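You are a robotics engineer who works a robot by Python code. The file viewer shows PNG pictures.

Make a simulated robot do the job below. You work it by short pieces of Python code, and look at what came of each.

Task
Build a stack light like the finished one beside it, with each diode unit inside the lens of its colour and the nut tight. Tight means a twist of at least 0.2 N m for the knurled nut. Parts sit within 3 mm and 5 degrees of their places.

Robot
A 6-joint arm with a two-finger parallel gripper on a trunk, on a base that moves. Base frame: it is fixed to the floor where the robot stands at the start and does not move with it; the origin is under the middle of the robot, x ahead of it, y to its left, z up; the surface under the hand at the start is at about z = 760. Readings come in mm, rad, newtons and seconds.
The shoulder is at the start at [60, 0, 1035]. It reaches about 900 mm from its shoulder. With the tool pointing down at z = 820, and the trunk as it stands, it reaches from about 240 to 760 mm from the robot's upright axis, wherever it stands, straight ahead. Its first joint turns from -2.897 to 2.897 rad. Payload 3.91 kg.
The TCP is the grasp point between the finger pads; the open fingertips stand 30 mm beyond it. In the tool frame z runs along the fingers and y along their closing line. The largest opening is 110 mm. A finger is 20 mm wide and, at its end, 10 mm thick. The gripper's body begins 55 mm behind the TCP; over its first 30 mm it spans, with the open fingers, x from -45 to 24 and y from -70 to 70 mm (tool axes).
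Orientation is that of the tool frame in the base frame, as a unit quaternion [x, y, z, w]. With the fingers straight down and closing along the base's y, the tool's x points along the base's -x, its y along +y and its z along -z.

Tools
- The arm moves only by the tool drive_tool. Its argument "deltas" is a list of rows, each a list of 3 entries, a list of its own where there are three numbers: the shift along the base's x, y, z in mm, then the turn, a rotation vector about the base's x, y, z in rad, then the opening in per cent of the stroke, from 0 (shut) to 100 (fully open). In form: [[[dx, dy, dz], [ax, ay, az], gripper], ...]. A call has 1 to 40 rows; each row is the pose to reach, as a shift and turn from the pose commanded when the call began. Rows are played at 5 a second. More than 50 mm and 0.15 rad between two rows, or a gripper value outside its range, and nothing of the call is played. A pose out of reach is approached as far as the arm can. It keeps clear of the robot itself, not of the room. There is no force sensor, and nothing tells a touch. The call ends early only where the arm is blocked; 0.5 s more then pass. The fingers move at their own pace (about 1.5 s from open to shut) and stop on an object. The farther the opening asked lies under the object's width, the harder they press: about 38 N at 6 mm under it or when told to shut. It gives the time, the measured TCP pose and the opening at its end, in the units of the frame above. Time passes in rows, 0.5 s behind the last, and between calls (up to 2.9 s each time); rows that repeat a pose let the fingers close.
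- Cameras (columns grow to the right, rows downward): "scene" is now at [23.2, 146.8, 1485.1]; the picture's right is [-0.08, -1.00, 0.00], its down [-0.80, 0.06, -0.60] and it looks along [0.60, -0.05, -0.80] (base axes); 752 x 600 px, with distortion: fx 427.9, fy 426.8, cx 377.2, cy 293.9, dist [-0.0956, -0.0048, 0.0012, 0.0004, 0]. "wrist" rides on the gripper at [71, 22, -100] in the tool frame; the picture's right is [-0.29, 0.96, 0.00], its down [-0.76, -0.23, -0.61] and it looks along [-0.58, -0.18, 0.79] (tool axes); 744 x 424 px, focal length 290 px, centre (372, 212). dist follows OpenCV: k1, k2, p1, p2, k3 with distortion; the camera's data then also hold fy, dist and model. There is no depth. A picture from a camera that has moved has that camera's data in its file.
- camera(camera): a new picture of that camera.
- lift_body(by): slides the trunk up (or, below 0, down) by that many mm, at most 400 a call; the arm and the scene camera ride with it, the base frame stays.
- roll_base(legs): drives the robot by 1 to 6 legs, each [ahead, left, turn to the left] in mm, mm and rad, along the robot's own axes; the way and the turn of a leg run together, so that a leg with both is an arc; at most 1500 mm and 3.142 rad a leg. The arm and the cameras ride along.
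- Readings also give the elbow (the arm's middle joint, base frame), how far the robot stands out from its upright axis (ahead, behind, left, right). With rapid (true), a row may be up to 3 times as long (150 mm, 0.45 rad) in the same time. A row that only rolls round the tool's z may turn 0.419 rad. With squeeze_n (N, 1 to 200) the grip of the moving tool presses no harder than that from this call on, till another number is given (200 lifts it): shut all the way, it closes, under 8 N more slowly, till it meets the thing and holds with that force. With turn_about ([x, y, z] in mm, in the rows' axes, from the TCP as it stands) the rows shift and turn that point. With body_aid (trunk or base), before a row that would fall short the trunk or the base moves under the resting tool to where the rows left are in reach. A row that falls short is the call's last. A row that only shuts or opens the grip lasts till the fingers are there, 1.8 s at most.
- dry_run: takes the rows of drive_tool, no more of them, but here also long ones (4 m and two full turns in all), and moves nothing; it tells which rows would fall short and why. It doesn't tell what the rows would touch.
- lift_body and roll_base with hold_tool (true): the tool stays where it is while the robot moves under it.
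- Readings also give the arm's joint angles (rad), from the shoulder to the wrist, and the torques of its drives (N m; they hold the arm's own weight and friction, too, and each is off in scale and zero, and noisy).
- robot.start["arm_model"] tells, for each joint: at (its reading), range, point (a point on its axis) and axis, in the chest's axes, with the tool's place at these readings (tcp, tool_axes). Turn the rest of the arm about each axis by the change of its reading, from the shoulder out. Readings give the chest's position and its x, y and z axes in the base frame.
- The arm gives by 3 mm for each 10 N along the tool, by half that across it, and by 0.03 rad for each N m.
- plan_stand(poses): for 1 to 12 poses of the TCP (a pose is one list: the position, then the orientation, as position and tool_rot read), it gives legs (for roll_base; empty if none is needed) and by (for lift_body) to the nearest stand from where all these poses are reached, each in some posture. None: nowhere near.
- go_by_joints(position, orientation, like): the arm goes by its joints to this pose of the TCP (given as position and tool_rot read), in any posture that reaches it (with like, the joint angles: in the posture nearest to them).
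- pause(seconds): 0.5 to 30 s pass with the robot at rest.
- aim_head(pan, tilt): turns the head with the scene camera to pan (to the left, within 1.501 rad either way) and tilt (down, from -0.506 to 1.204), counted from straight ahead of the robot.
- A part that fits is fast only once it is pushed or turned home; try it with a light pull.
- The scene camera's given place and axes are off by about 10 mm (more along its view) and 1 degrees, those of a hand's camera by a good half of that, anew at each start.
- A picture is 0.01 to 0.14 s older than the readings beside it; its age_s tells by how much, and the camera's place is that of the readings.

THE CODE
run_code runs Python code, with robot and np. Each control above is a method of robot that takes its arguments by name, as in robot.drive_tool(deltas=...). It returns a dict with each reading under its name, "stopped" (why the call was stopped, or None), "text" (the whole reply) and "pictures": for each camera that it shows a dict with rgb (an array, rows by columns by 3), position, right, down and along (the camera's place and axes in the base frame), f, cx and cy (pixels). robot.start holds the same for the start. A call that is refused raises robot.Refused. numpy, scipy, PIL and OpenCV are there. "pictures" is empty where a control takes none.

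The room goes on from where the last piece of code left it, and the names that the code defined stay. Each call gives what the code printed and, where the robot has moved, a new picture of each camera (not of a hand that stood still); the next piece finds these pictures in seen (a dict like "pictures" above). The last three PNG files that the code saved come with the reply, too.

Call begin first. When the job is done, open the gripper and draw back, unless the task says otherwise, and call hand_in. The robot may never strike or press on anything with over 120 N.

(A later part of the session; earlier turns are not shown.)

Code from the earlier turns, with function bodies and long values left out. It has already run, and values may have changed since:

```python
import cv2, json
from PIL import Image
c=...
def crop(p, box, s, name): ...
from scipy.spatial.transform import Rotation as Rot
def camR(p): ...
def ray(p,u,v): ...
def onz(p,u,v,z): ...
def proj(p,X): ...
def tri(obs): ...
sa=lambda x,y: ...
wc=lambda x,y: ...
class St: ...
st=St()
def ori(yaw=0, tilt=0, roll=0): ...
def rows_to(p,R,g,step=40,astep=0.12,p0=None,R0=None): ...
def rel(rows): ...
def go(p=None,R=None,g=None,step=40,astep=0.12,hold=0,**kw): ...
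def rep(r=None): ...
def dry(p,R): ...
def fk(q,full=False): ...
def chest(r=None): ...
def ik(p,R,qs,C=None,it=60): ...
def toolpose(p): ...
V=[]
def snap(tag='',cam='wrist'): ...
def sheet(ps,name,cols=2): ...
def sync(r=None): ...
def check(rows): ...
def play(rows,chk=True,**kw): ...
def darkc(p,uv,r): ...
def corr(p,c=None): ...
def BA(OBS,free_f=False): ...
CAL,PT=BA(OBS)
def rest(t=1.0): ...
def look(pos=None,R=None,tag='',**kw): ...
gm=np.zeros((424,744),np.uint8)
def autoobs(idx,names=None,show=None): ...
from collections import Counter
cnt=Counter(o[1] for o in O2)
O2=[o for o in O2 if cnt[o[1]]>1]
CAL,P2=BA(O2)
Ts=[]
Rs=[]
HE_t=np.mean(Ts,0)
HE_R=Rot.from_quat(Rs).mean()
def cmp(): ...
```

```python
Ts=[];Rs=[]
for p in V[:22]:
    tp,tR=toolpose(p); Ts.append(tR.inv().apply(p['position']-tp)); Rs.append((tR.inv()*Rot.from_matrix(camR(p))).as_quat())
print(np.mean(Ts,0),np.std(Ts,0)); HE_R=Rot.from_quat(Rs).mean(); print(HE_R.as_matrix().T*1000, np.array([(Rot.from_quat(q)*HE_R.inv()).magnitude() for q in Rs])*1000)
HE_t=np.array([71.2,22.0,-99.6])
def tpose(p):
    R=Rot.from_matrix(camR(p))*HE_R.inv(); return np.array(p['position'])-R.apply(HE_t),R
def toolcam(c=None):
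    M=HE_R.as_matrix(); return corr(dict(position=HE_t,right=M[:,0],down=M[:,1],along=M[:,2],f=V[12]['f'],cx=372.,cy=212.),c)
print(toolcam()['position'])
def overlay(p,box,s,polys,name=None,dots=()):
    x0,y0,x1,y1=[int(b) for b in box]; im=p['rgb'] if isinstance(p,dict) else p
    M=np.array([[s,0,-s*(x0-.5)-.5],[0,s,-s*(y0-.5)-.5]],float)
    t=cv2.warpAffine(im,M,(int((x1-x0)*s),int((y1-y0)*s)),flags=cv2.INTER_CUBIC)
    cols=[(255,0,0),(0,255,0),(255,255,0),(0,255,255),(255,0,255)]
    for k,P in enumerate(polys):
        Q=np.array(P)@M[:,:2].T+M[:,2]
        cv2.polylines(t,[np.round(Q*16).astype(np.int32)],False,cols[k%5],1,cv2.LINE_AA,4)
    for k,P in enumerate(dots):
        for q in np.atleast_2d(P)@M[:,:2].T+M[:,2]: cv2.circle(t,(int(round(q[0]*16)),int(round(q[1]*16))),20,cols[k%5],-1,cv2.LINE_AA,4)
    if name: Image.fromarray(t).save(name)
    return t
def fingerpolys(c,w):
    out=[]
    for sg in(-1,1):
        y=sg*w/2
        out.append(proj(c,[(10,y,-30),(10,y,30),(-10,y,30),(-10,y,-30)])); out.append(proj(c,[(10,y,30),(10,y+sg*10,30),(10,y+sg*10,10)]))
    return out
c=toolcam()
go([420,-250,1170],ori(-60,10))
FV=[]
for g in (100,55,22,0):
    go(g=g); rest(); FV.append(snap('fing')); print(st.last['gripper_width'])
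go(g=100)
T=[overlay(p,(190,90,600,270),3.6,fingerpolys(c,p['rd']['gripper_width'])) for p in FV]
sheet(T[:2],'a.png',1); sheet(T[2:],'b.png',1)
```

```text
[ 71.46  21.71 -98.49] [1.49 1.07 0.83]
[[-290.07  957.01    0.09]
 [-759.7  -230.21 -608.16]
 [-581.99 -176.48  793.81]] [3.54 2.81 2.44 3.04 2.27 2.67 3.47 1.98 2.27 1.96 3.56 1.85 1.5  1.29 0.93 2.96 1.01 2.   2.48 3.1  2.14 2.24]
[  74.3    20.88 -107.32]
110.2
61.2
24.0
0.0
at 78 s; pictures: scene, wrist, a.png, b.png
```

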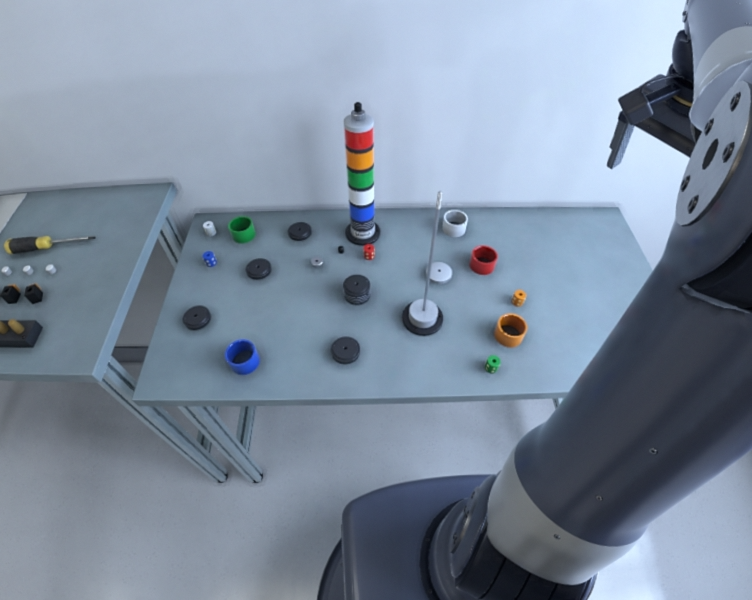

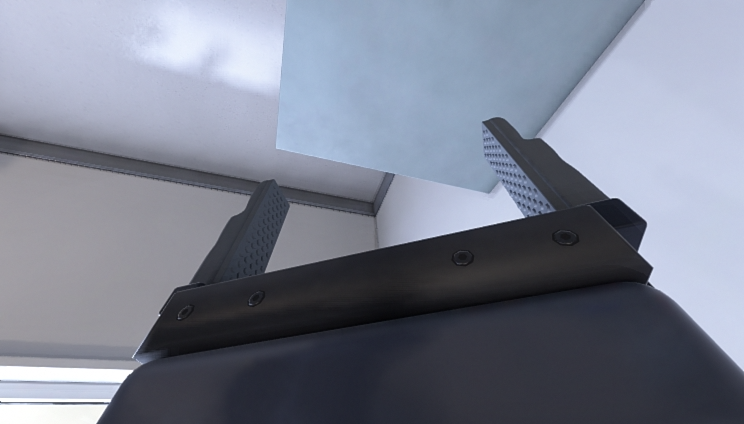

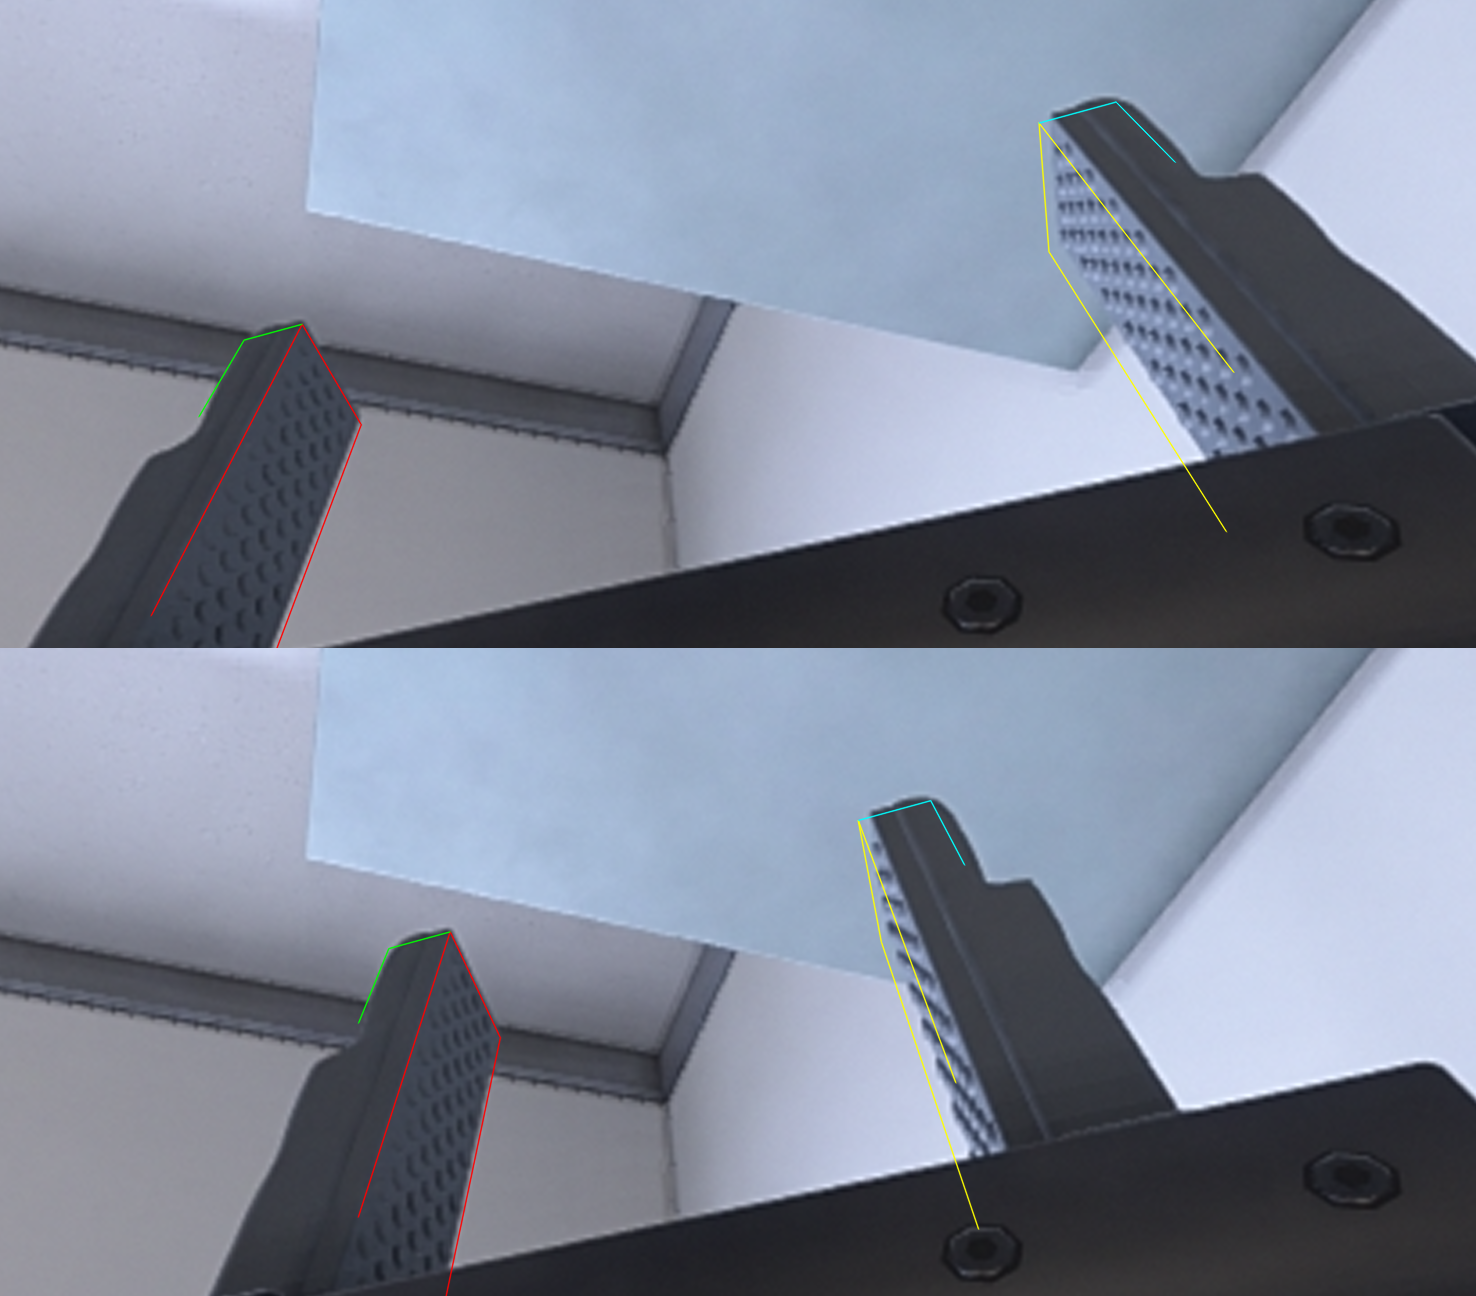

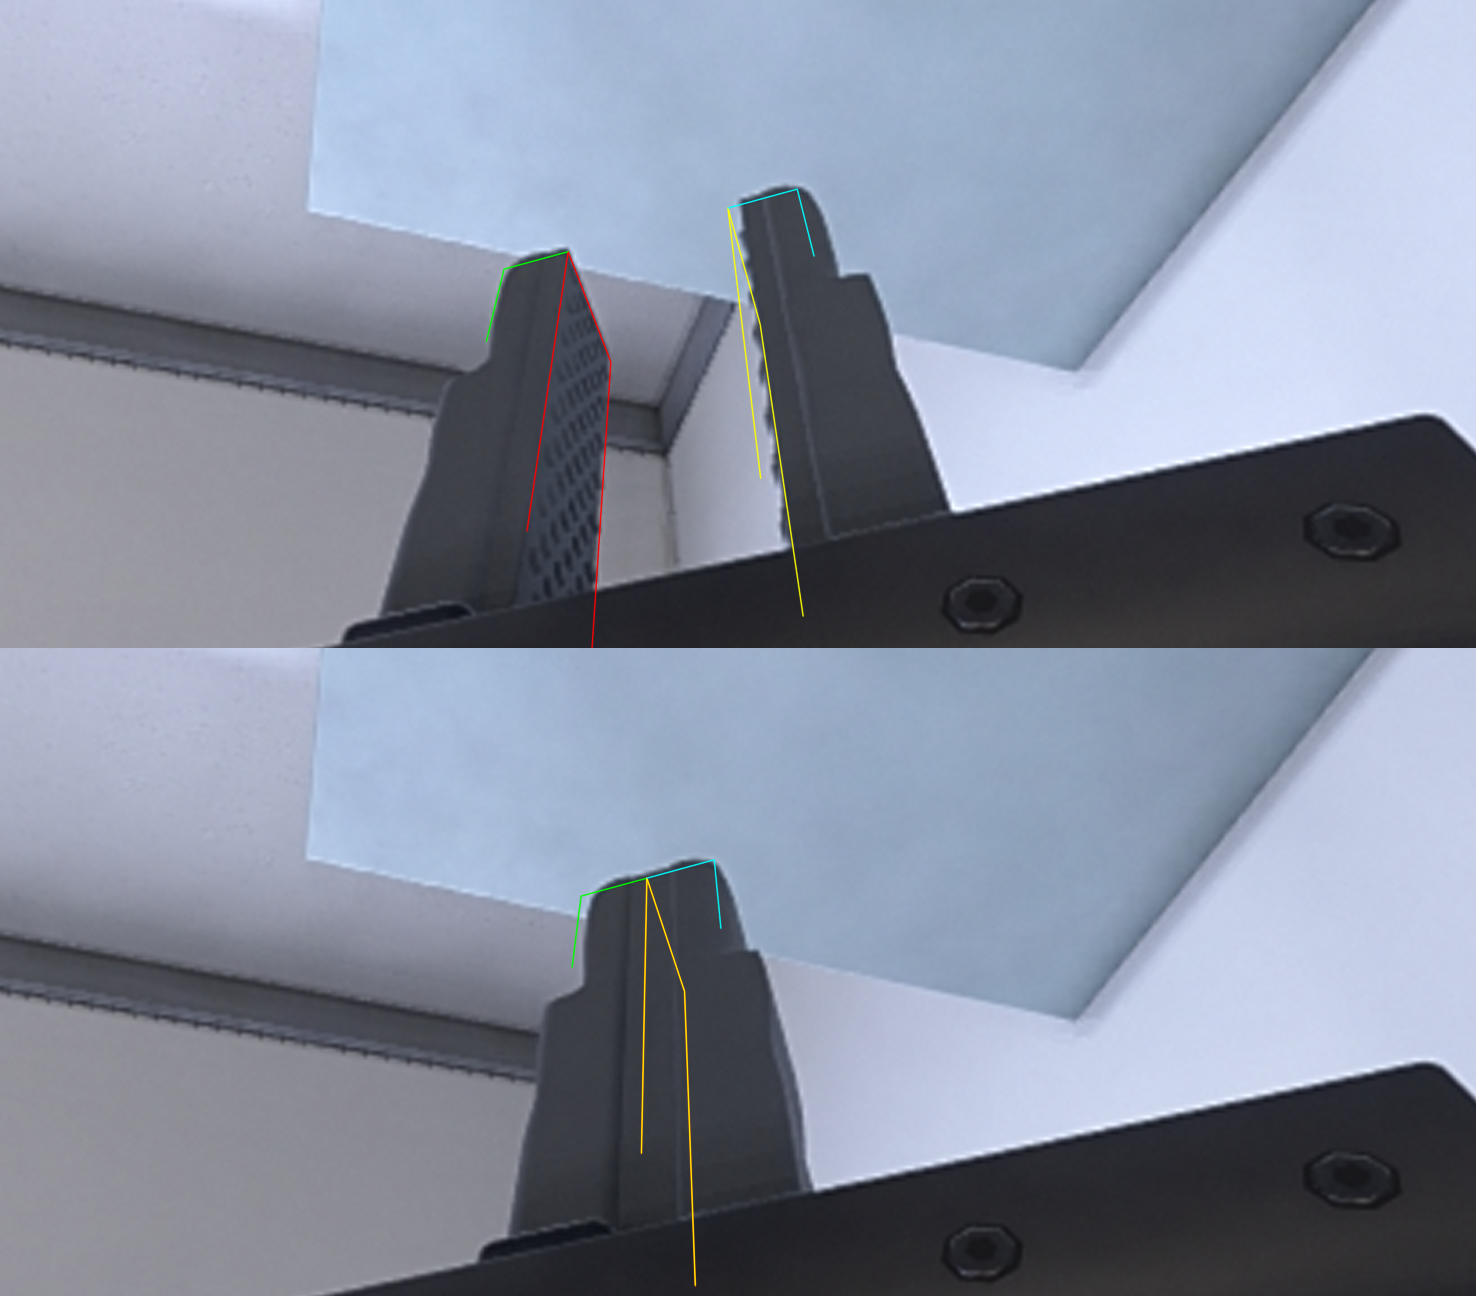

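```python
C=lambda i: corr(V[i])
print('rodtip',tri([(C(2),404,214),(C(3),189,168),(C(4),28,227)]))
print('rodfoot',tri([(C(2),397,134),(C(3),296,112),(C(4),208,141),(C(17),693,60),(C(20),451,75)]))
print('lid',tri([(C(2),384,196),(C(3),273,169),(C(20),427,144)]))
print('dG',tri([(C(2),309,77),(C(3),217,18),(C(21),352.5,67)]))
print('dR',tri([(C(14),94,206),(C(19),235,101),(C(3),349,208)]))
print('cap',tri([(C(14),185,215),(C(19),247,136),(C(3),380,218)]))
print('LB',tri([(C(12),286,119),(C(13),235,108),(C(15),556,96),(C(18),391,88)]))
print('LG',tri([(C(15),101,194),(C(18),214,165),(C(20),681,162)]))
print('LO',tri([(C(20),337,70),(C(21),403,89),(C(2),295,130)]))
print('LR',tri([(C(20),377,171),(C(21),524,45),(C(2),337,220)]))
print('LW',onz(C(20),411,216,803), 'ref',onz(C(19),203,114,765),onz(C(14),152,249,765))
o,d=ray(C(19),27,241); print(o,d,[o+d*(x-o[0])/d[0] for x in (745,755,765)])
print('table',[onz(C(20),78,39,760),onz(C(18),446,181,760),onz(C(18),225,224,760), onz(C(22+1),277,149,760),onz(C(23),488,193,760)])
```

```text
rodtip (array([ 505.29,    5.34, 1080.84]), [0.3, 0.6, 0.2])
rodfoot (array([507.58,   6.5 , 790.75]), [0.9, 2.3, 3.0, 2.5, 2.1])
lid (array([618.81, -47.6 , 776.24]), [1.3, 0.9, 0.9])
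dG (array([ 383.9 , -107.9 ,  781.87]), [1.2, 1.1, 0.7])
dR (array([686.18,  98.99, 783.89]), [1.8, 0.8, 1.1])
cap (array([709.28, 161.57, 766.65]), [0.9, 1.1, 1.9])
LB (array([436.29, 354.32, 785.19]), [0.9, 1.9, 1.6, 2.2])
LG (array([776.81, 384.99, 799.49]), [1.0, 1.9, 2.1])
LO (array([ 451.97, -158.01,  796.4 ]), [0.4, 1.3, 1.2])
LR (array([ 636.37, -149.15,  793.24]), [0.4, 2.6, 2.4])
LW [ 752.11 -109.78  803.  ] ref [760.88 105.16 765.  ] [759.1  109.24 765.  ]
[ 429.92   27.25 1268.24] [ 0.86  0.2  -0.47] [array([ 745.  ,  101.42, 1095.69]), array([ 755.  ,  103.78, 1090.21]), array([ 765.  ,  106.13, 1084.74])]
table [array([ 302.44, -526.85,  760.  ]), array([376.05, 566.45, 760.  ]), array([875.46, 536.71, 760.  ]), array([ 306.09, -532.43,  760.  ]), array([ 806.46, -564.37,  760.  ])]
at 78 s; pictures: none, as the robot has not moved
```

```python
ZT=759.
OB={'rod':(505.5,5.3,4,1083),'base':(506,5.5,46,768),'stack':(506,5.5,32,791),'ref':(759,108,33,1092),'refb':(759,108,46,770),
'snd':(580.7,131.6,31,795),'disc1':(443.6,161.8,31,775),'disc2':(666.8,345.6,31,775),'disc3':(776.1,256.2,31,775),'disc4':(545,463.3,31,775),
'dB':(702.7,459.7,14,787),'dW':(804,475.8,14,787),'dO':(529.5,-201,14,787),'dG':(383.9,-107.9,14,787),'dR':(686.2,99,14,787),
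'LB':(436,354,31,800),'LG':(777,385,31,800),'LO':(452,-158,31,800),'LR':(636,-149,31,800),'LW':(755,-110,31,800),
'lid':(618.8,-47.6,31,778),'nut':(672.6,216.1,15,773),'cap':(709.3,161.6,7,772)}
def boxpts(x0,x1,y0,y1,z0,z1,s=8):
    g=[np.linspace(a,b,max(2,int(np.ceil(abs(b-a)/s))+1)) for a,b in((x0,x1),(y0,y1),(z0,z1))]
    I=np.stack(np.meshgrid(*[np.arange(len(a)) for a in g],indexing='ij'),-1).reshape(-1,3)
    m=np.any([(I[:,k]==0)|(I[:,k]==len(g[k])-1) for k in range(3)],0); I=I[m]
    return np.stack([g[k][I[:,k]] for k in range(3)],1)
BODY=np.vstack([boxpts(-45,24,-70,70,-85,-55,10),boxpts(-45,30,-60,60,-115,-85,12)])
def fingers(w):
    return np.vstack([boxpts(-10,10,s*w/2,s*(w/2+11),10,30,5) for s in(-1,1)]+[boxpts(-10,10,s*w/2,s*(w/2+18),-55,10,8) for s in(-1,1)])
def spheres(p,R,q,Cc=None):
    cp,cR=Cc if Cc is not None else chest()
    _,_,P,_=fk(q,True); P=P@cR.T+cp
    S=[(p+R.apply([0,0,-z]),45) for z in(135,160,185)]+[(p+R.apply([0,0,-205]),55),(p+R.apply([82,24,-114]),25),(p+R.apply([55,16,-120]),15)]
    S+=[(P[3]+(P[4]-P[3])*t,50) for t in np.linspace(0,1,8)]+[(P[2]+(P[3]-P[2])*t,70) for t in (0,.5,1)]+[(P[1]+(P[2]-P[1])*t,70) for t in np.linspace(0.3,1,5)]
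    return np.array([s[0] for s in S]),np.array([s[1] for s in S],float)
def clear(p,R,w,q,skip=(),Cc=None,ob=None):
    ob=OB if ob is None else ob
    F=R.apply(fingers(w))+p; B=R.apply(BODY)+p; Sc,Sr=spheres(p,R,q,Cc)
    X=np.vstack([F,B,Sc]); rad=np.r_[np.zeros(len(F)+len(B)),Sr]; lab=np.array(['fing']*len(F)+['body']*len(B)+['arm%d'%i for i in range(len(Sc))])
    out=[]
    for k,(x,y,r,zt) in ob.items():
        a=np.hypot(X[:,0]-x,X[:,1]-y)-r; b=X[:,2]-zt
        d=np.where((a<0)&(b<0),np.maximum(a,b),np.hypot(np.maximum(a,0),np.maximum(b,0)))-rad
        if k in skip: d[:len(F)]=999
        j=d.argmin(); out.append((round(float(d[j]),1),k,str(lab[j])))
    d=X[:,2]-ZT-rad; d[X[:,0]+rad<290]=999
    if 'table' in skip: d[:len(F)]=999
    j=d.argmin(); out.append((round(float(d[j]),1),'table',str(lab[j])))
    d=(842+0.0627*X[:,1]+10)-X[:,0]-rad; j=d.argmin(); out.append((round(float(d[j]),1),'wall',str(lab[j])))
    d=np.hypot(np.maximum(590-X[:,1],0),np.maximum(X[:,2]-900,0))-rad; j=d.argmin(); out.append((round(float(d[j]),1),'table2',str(lab[j])))
    return sorted(out)
st.skip=(); st.minclr=8
def check(rows,verbose=False):
    q=np.array(st.last['joint angles']); mm=9; worst=(999,)
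    for p,R,g in rows:
        q1,e,m=ik(p,R,q)
        if e>1 or m<0.02: raise RuntimeError(f'unreachable {p} q={q1} e={e} m={m}')
        if np.abs(q1-q).max()>0.6: raise RuntimeError(f'joint jump {p} q={q} -> {q1}')
        q=q1; mm=min(mm,m)
        c=clear(np.array(p),R,max(g*1.1,0),q,st.skip)[0]
        if c<worst: worst=c
        if c[0]<st.minclr: raise RuntimeError(f'clearance {c} at {p}')
    if verbose: print('q',q,'margin',mm,'clear',worst)
    return q,mm
TT=lambda yaw,th=55: ori(yaw,th,180)
go([440,-250,1170],TT(60,0)); rep()
go([470,-130,1130],TT(60,55)); rep()
n=len(V)
look(tag='rod1')
look([470,-70,1090],TT(60,70),'rod2'); rep()
sheet(V[n:],'a.png',1)
```

```text
t 80.6 pos [ 441.6 -248.8 1173.1] err [1.6 1.2 3.1] rerr [ 1.   -1.73 -8.91] w 109.9 
  q [0.581, 0.41, 0.0, 1.08, 0.003, 1.649, 1.522] tq [-0.51, -12.38, 0.16, -7.58, 0.04, 0.04, -0.09] trunk [-475.0, 115.0]
t 82.6 pos [ 471.1 -129.5 1132.7] err [1.1 0.5 2.7] rerr [  4.93   5.63 -10.12] w 109.9 
  q [0.702, 0.403, 0.0, 1.477, 0.941, 1.531, 1.225] tq [0.33, -11.65, 0.08, -6.74, 0.89, 0.4, -0.08] trunk [-475.0, 115.0]
t 85.7 pos [ 471.1  -71.5 1094.2] err [ 1.1 -1.5  4.2] rerr [-0.65  4.45 -6.14] w 109.9 
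  q [0.649, 0.445, 0.0, 1.714, 1.215, 1.473, 0.983] tq [-0.15, -11.72, 0.17, -5.52, 0.84, 0.59, -0.04] trunk [-475.0, 115.0]
at 86 s; pictures: scene, wrist, a.png
```

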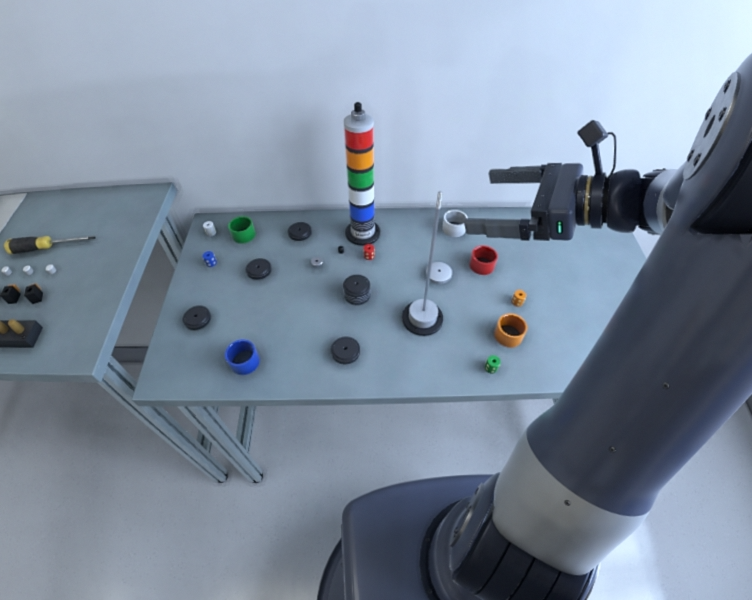

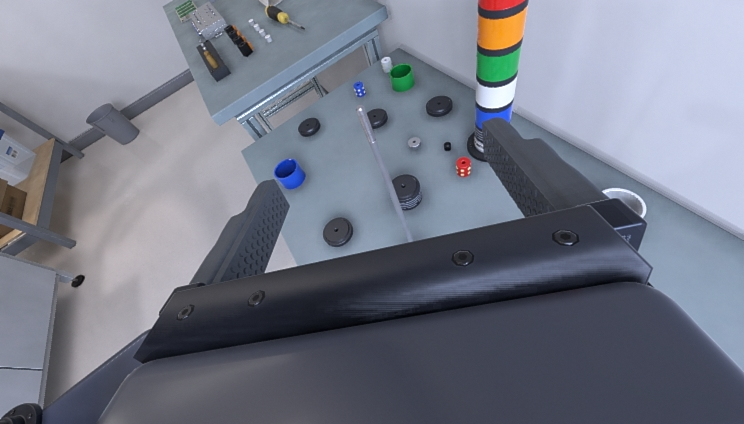

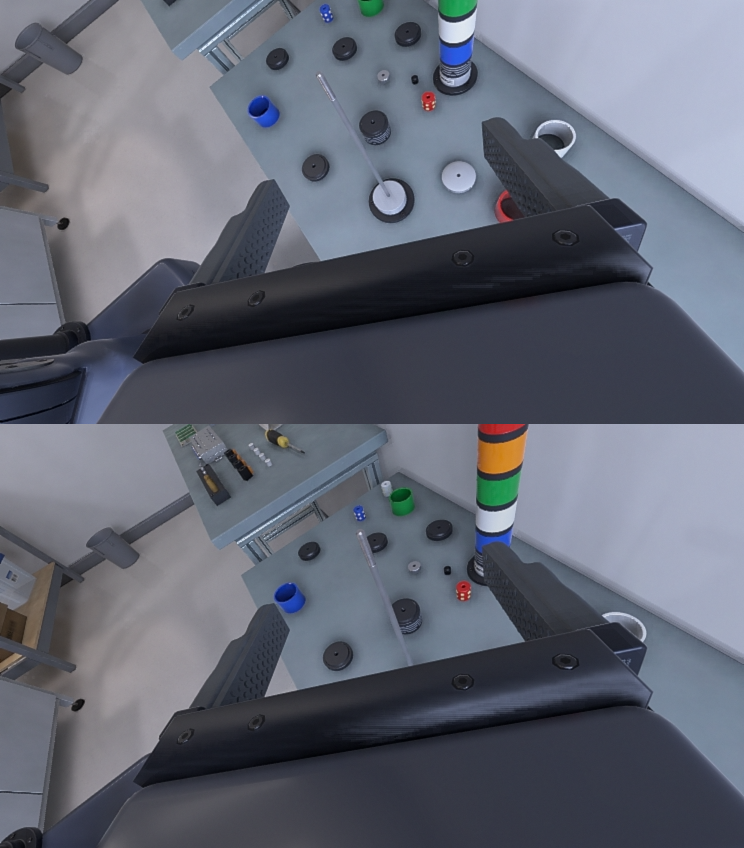

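```python
n=len(V)
tip=np.array([505.5,5.3,1081])
def zoom(p,X,half=40,s=6,polys=(),dots=()):
    u,v=proj(corr(p) if p['cam']=='wrist' else p,X)[0]
    return overlay(p,(u-half,v-half,int(u-half)+2*half,int(v-half)+2*half),s,polys,dots=dots)
for yaw,th,off in [(60,90,(-25,0,-25)),(60,55,(0,0,10)),(100,55,(0,0,10)),(30,55,(0,0,10))]:
    R=TT(yaw,th); h=Rot.from_euler('z',yaw,degrees=True)
    look(tip+h.apply(off),R,'tip',step=25)
sheet([zoom(p,tip-[0,0,8]) for p in V[n:]],'a.png',2)
go([520,-60,1150],TT(30,55))
m=len(V)
rt=np.array([759,108,1070.])
for yaw,th,off in [(30,70,(-40,0,25)),(40,100,(-75,0,-40)),(40,100,(-110,0,-130)),(40,85,(-110,0,-190))]:
    R=TT(yaw,th); h=Rot.from_euler('z',yaw,degrees=True)
    try: look(rt+h.apply(off),R,'ref',step=25)
    except RuntimeError as e: print(e)
sheet(V[m:],'b.png',2)
```

```text
clearance (1.4, 'rod', 'arm12') at [ 715.23   76.72 1069.  ]
clearance (-4.1, 'rod', 'arm12') at [ 710.18   73.51 1050.71]
clearance (2.0, 'rod', 'arm3') at [ 714.43   77.86 1052.  ]
at 102 s; pictures: scene, wrist, a.png, b.png
```

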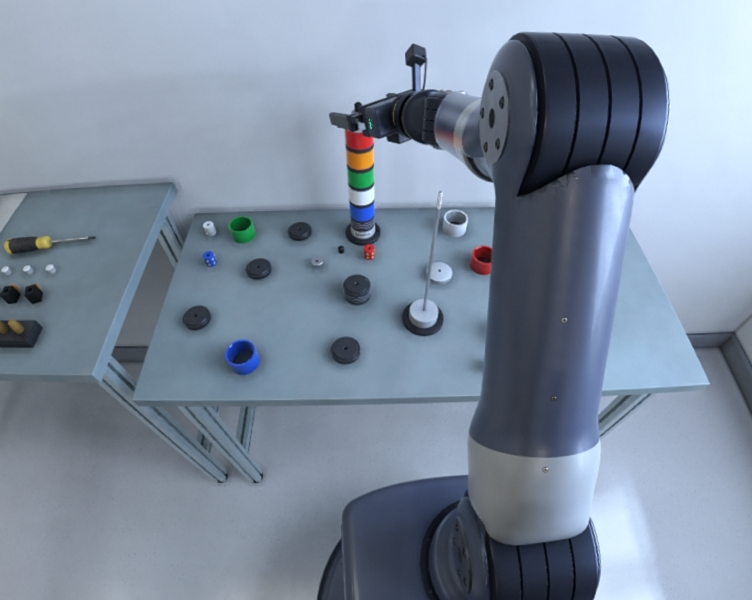

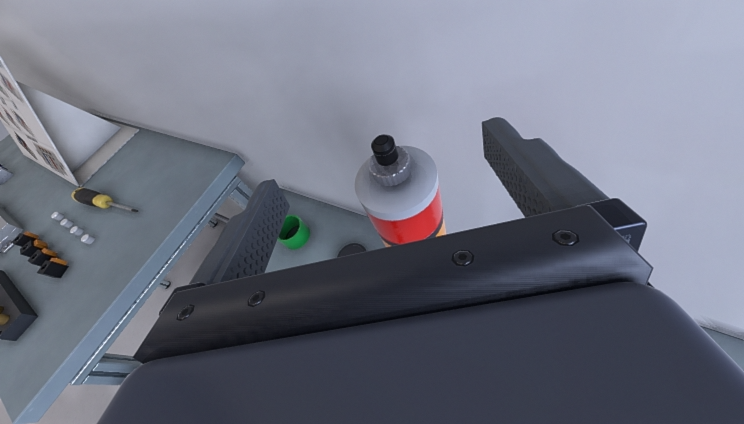

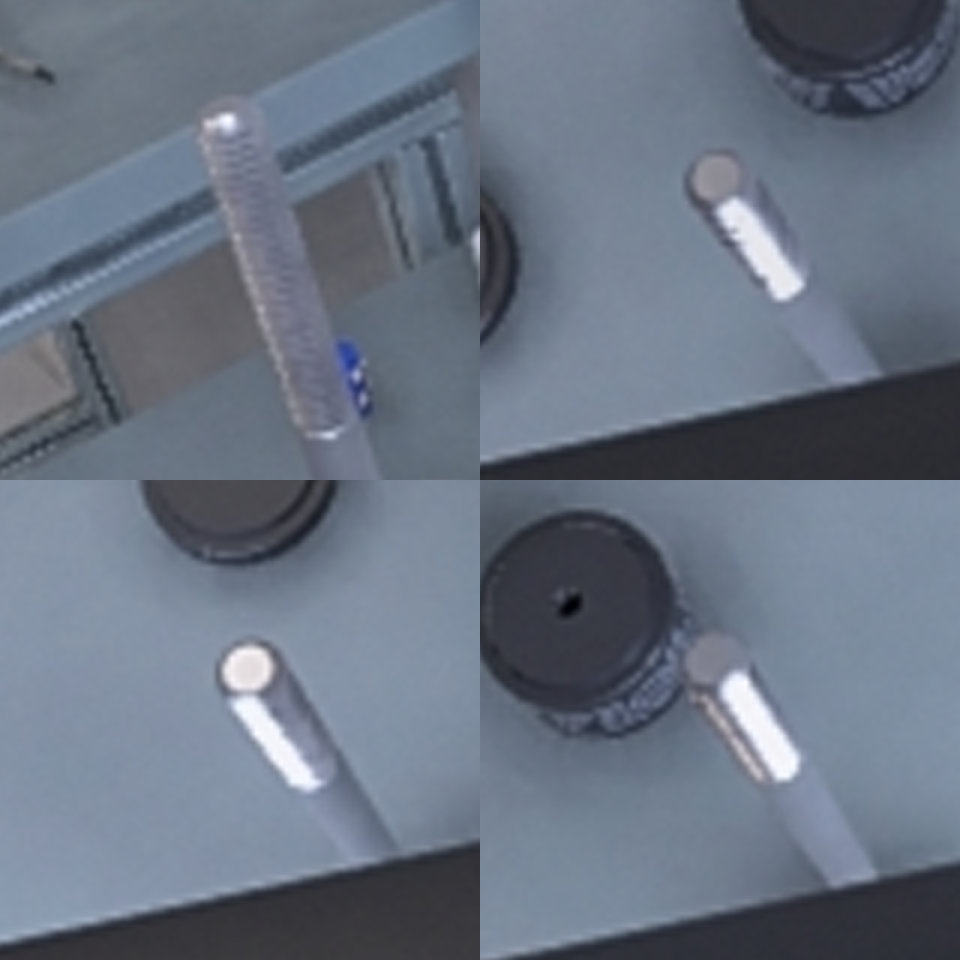

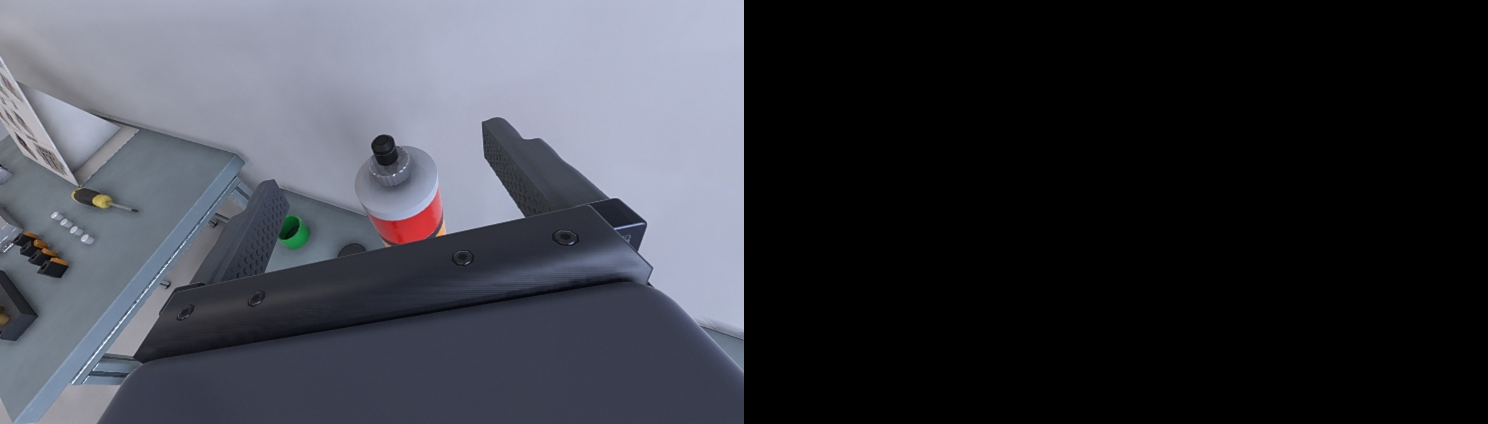

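```python
go([720,20,1130],TT(70,70))
m=len(V)
for yaw,th,off in [(70,110,(-60,0,-50)),(70,100,(-90,0,-130)),(70,85,(-100,0,-180)),(60,70,(-110,0,-210))]:
    R=TT(yaw,th); h=Rot.from_euler('z',yaw,degrees=True)
    try: look(rt+h.apply(off),R,'ref',step=25)
    except RuntimeError as e: print(e)
sheet(V[m:],'b.png',2); print(m,len(V))
```

```text
34 38
at 113 s; pictures: scene, wrist, b.png
```

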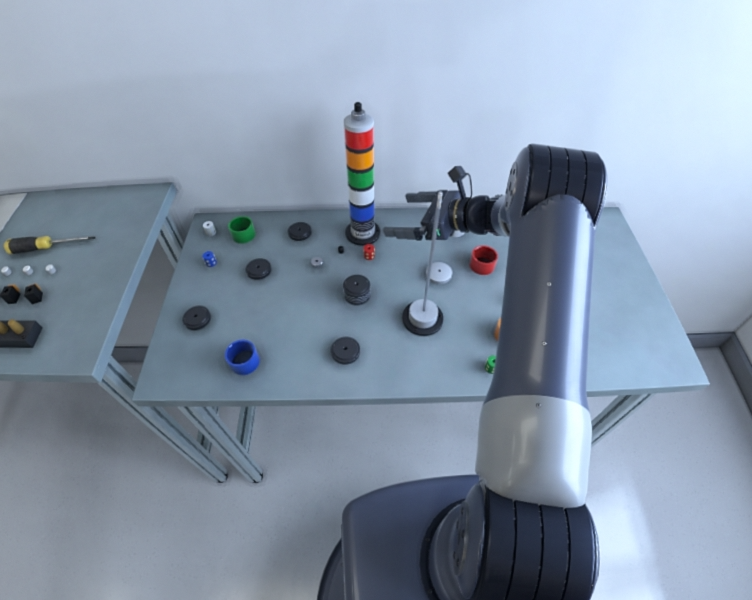

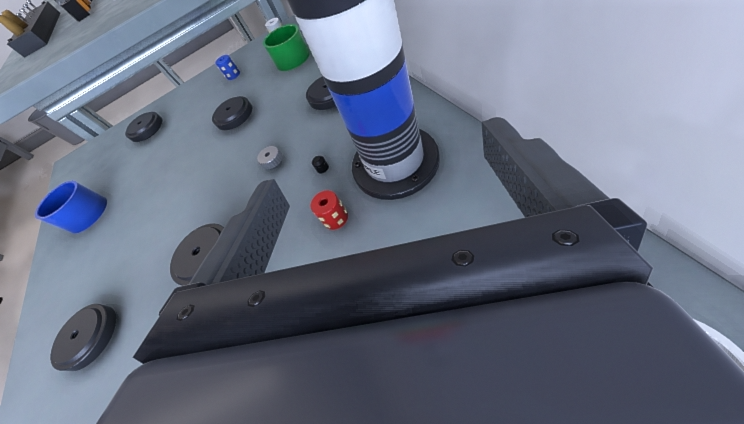

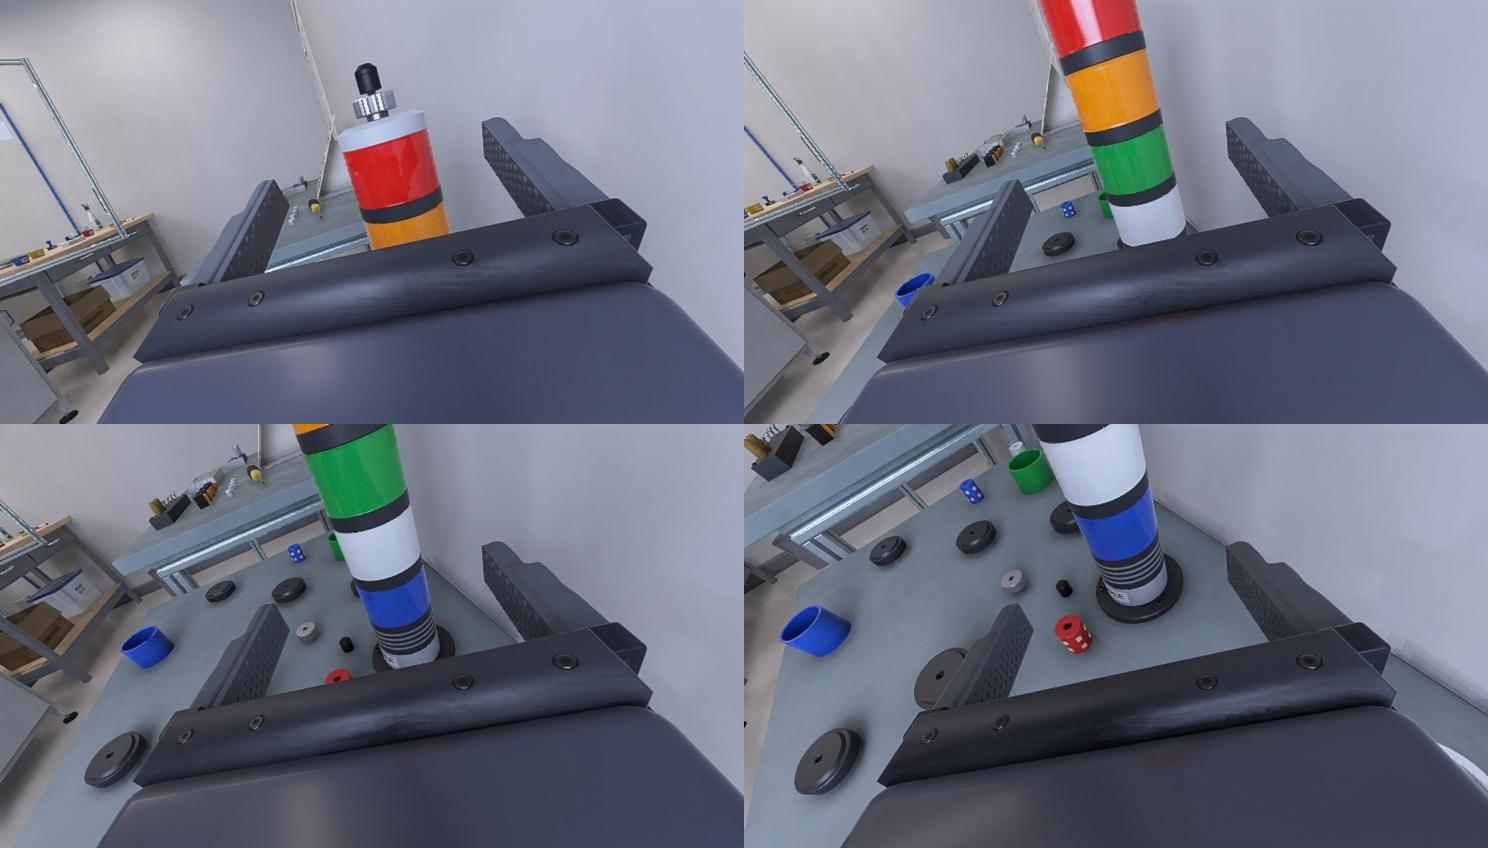

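```python
def CC(p):
    p=V[p] if isinstance(p,(int,np.integer)) else p
    return corr(p) if p['cam']=='wrist' else corr(p,SCAL)
SCAL=np.zeros(6)
def side(p,xy,z0,z1,half=40,s=6,grid=10):
    c=CC(p); d=np.array(xy)-c['position'][:2]; d/=np.linalg.norm(d); e=np.array([d[1],-d[0],0])
    us=np.arange(-half,half,1/s); zs=np.arange(z1,z0,-1/s)
    U,Z=np.meshgrid(us,zs); X=np.array([xy[0],xy[1],0])+U[...,None]*e+Z[...,None]*np.array([0,0,1.])
    uv=proj(c,X.reshape(-1,3)).reshape(*U.shape,2).astype(np.float32)
    t=cv2.remap(c['rgb'],uv[...,0],uv[...,1],cv2.INTER_CUBIC)
    for z in np.arange(np.ceil(z0/grid)*grid,z1,grid):
        y=int(round((z1-z)*s)); cv2.line(t,(0,y),(14,y),(255,255,0),1); cv2.line(t,(t.shape[1]-14,y),(t.shape[1],y),(255,255,0),1); cv2.line(t,(int(half*s)-3,y),(int(half*s)+3,y),(255,255,0),1); cv2.putText(t,'%d'%z,(15,y+4),0,0.38,(255,255,0),1)
    for u in np.arange(-(half//10)*10,half,10):
        x=int(round((u+half)*s)); cv2.line(t,(x,0),(x,10),(255,255,0),1); cv2.line(t,(x,t.shape[0]-10),(x,t.shape[0]),(255,255,0),1)
    return t
def top(p,xyz,half=40,s=6,circ=(),gain=1.0):
    c=CC(p); us=np.arange(-half,half,1/s); A,B=np.meshgrid(us,us)
    X=np.array(xyz)+np.stack([-B,-A,0*A],-1)   # up = +x, left = +y
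    uv=proj(c,X.reshape(-1,3)).reshape(*A.shape,2).astype(np.float32)
    t=cv2.remap(c['rgb'],uv[...,0],uv[...,1],cv2.INTER_CUBIC)
    if gain!=1: t=np.clip(t.astype(float)*gain,0,255).astype(np.uint8)
    m=int(half*s)
    for r in circ: cv2.circle(t,(m*16,m*16),int(r*s*16),(255,255,0),1,cv2.LINE_AA,4)
    cv2.drawMarker(t,(m,m),(255,0,0),0,8)
    return t
sheet([side(34,(759,108),980,1100,45,6),side(35,(759,108),880,1000,45,6),side(36,(759,108),790,910,45,6),side(37,(759,108),745,865,45,6)],'a.png',2)
```

```text
at 113 s; pictures: a.png
```

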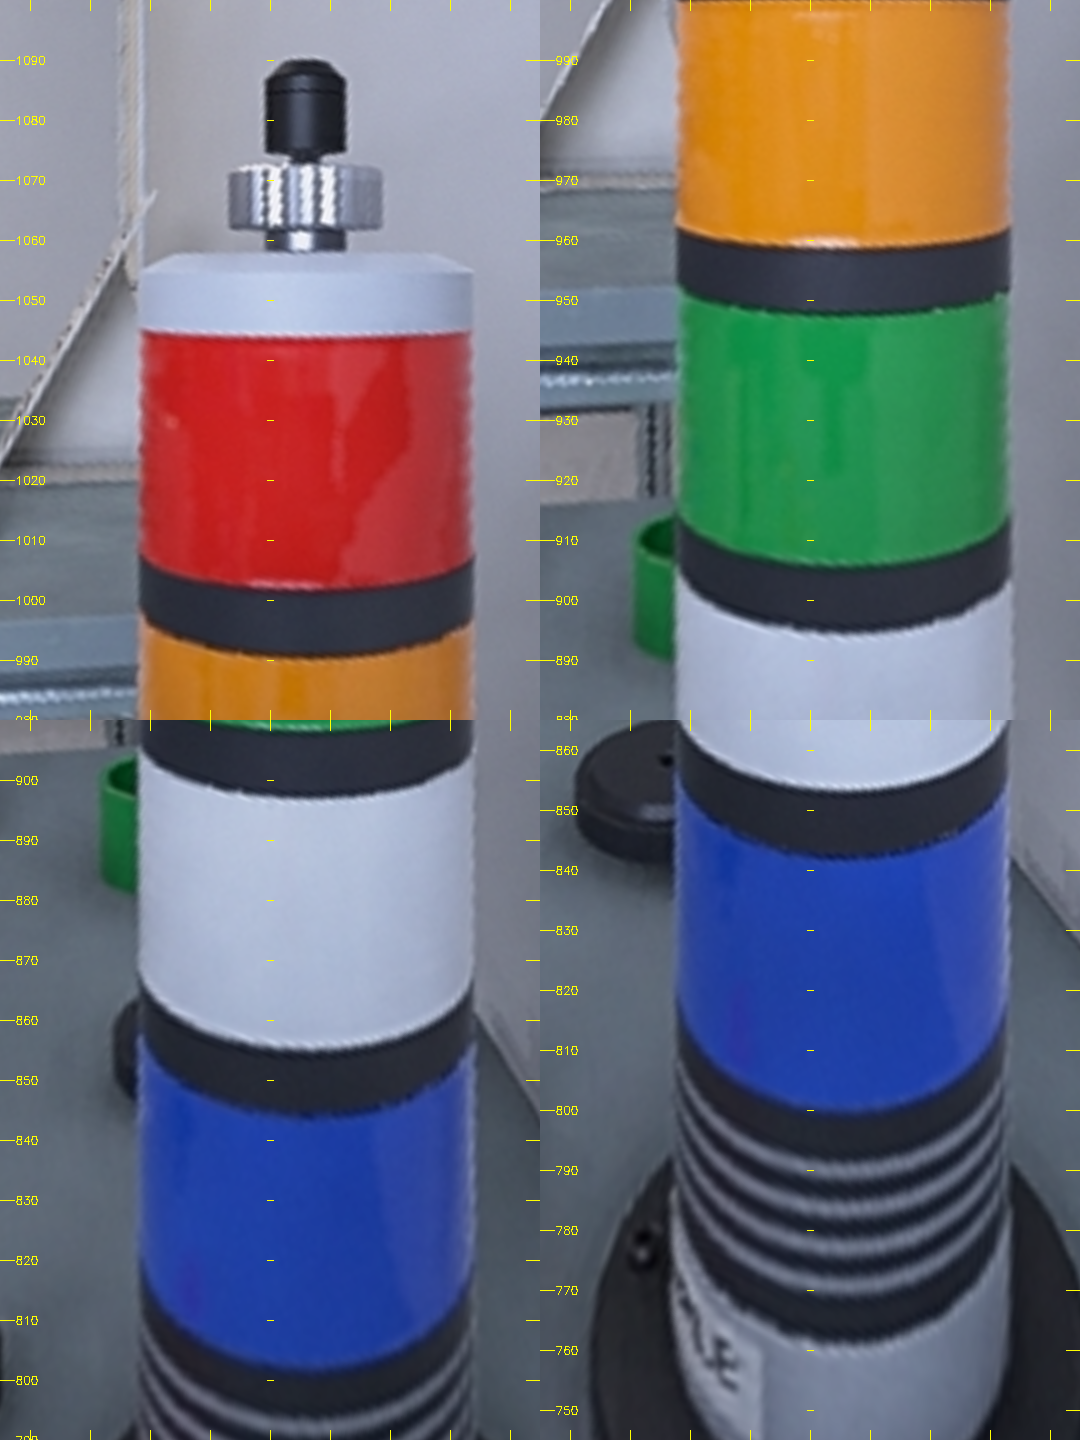

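```python
OB['ref']=(764.6,106,30,1092); OB['refb']=(764.6,106,46,770)
m=len(V)
go([700,0,900],TT(70,70))
look([660,90,850],TT(80,65),'parts')
look([600,-30,860],TT(110,70),'parts') if False else None
go([660,0,900],TT(80,65))
look([625,-110,850],TT(85,80),'lid')
go([625,-140,900],TT(85,80))
look([600,-250,830],TT(75,85),'LR')
look([520,-270,810],TT(80,75),'dO')
sheet(V[m:],'b.png',2); print(m,len(V))
```

```text
Traceback (most recent call last):
  File "code10", line 5, in look
    if pos is not None or R is not None: go(pos,R,**kw)
                                         ~~^^^^^^^^^^^^
  File "code3", line 32, in go
    return play(rows,**kw)
  File "code7", line 14, in play
    if chk: check(rows)
            ~~~~~^^^^^^
  File "code16", line 48, in check
    if c[0]<st.minclr: raise RuntimeError(f'clearance {c} at {p}')
                       ^^^^^^^^^^^^^^^^^^^^^^^^^^^^^^^^^^^^^^^^^^^
RuntimeError: clearance (6.4, 'ref', 'fing') at [673.33  60.   866.67]
at 115 s; pictures: scene, wrist
```

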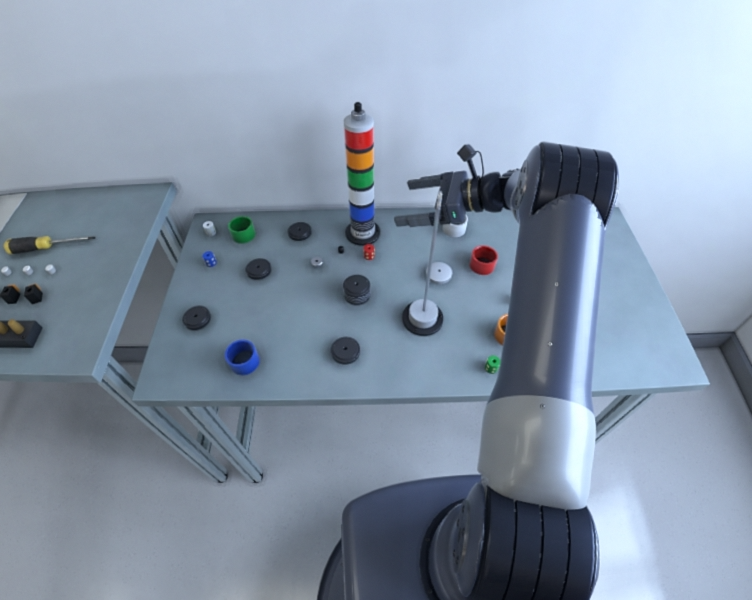

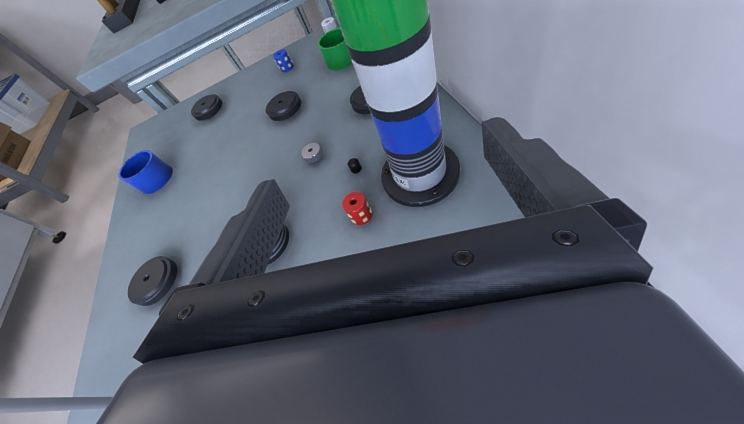

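```python
def trylook(*a,**k):
    try: look(*a,**k)
    except RuntimeError as e:
        print(e)
        if 'stopped' in str(e): raise
m=len(V)
go([640,0,900],TT(80,70))
trylook([630,60,850],TT(85,75),'parts')
trylook([635,120,840],TT(85,60),'parts')
go([635,0,900],TT(85,70))
trylook([625,-110,865],TT(85,85),'lid')
go([610,-220,900],TT(85,80))
trylook([620,-260,825],TT(75,85),'LR')
trylook([520,-290,820],TT(80,80),'dO')
trylook([430,-240,850],TT(80,65),'LO')
sheet(V[m:],'b.png',2); print(m,len(V))
```

```text
clearance (-3.5, 'rod', 'arm8') at [635. 120. 840.]
Traceback (most recent call last):
  File "code21", line 13, in <module>
    go([610,-220,900],TT(85,80))
    ~~^^^^^^^^^^^^^^^^^^^^^^^^^^
  File "code3", line 32, in go
    return play(rows,**kw)
  File "code7", line 14, in play
    if chk: check(rows)
            ~~~~~^^^^^^
  File "code16", line 43, in check
    if e>1 or m<0.02: raise RuntimeError(f'unreachable {p} q={q1} e={e} m={m}')
                      ^^^^^^^^^^^^^^^^^^^^^^^^^^^^^^^^^^^^^^^^^^^^^^^^^^^^^^^^^
RuntimeError: unreachable [ 615.   -183.33  888.33] q=[0.62 1.54 0.   0.43 1.2  1.99 1.05] e=0.04161965535646924 m=0.015199220420981208
at 120 s; pictures: scene, wrist
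```

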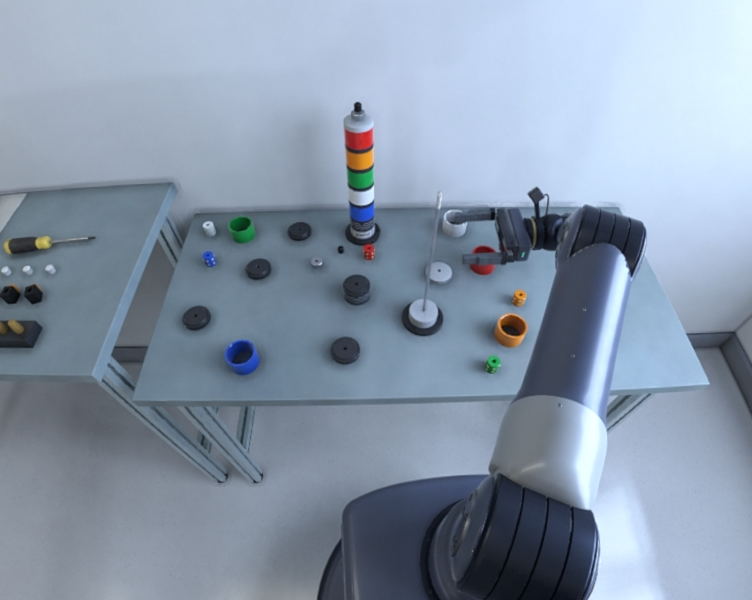

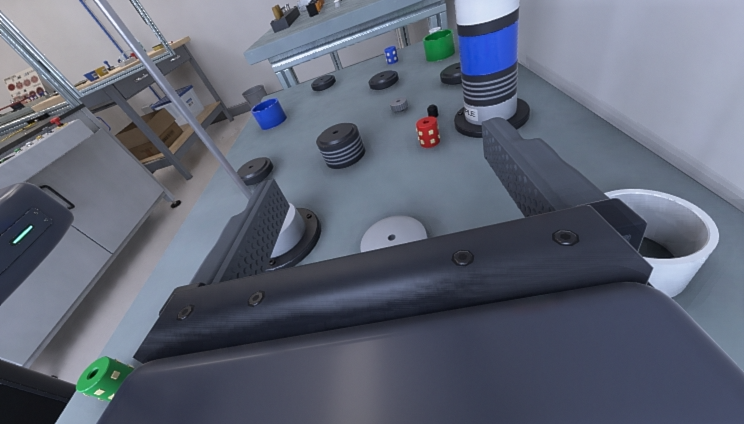

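```python
go([580,-200,890],TT(60,80))
trylook([565,-240,850],TT(60,90),'LR')
trylook([490,-280,830],TT(60,85),'dO')
trylook([505,-240,820],TT(60,55),'dO')
trylook([420,-220,850],TT(60,60),'LO')
sheet(V[m:],'b.png',2); print(m,len(V))
```

```text
clearance (6.5, 'LO', 'fing') at [ 502. -248.  822.]
38 43
at 129 s; pictures: scene, wrist, b.png
```

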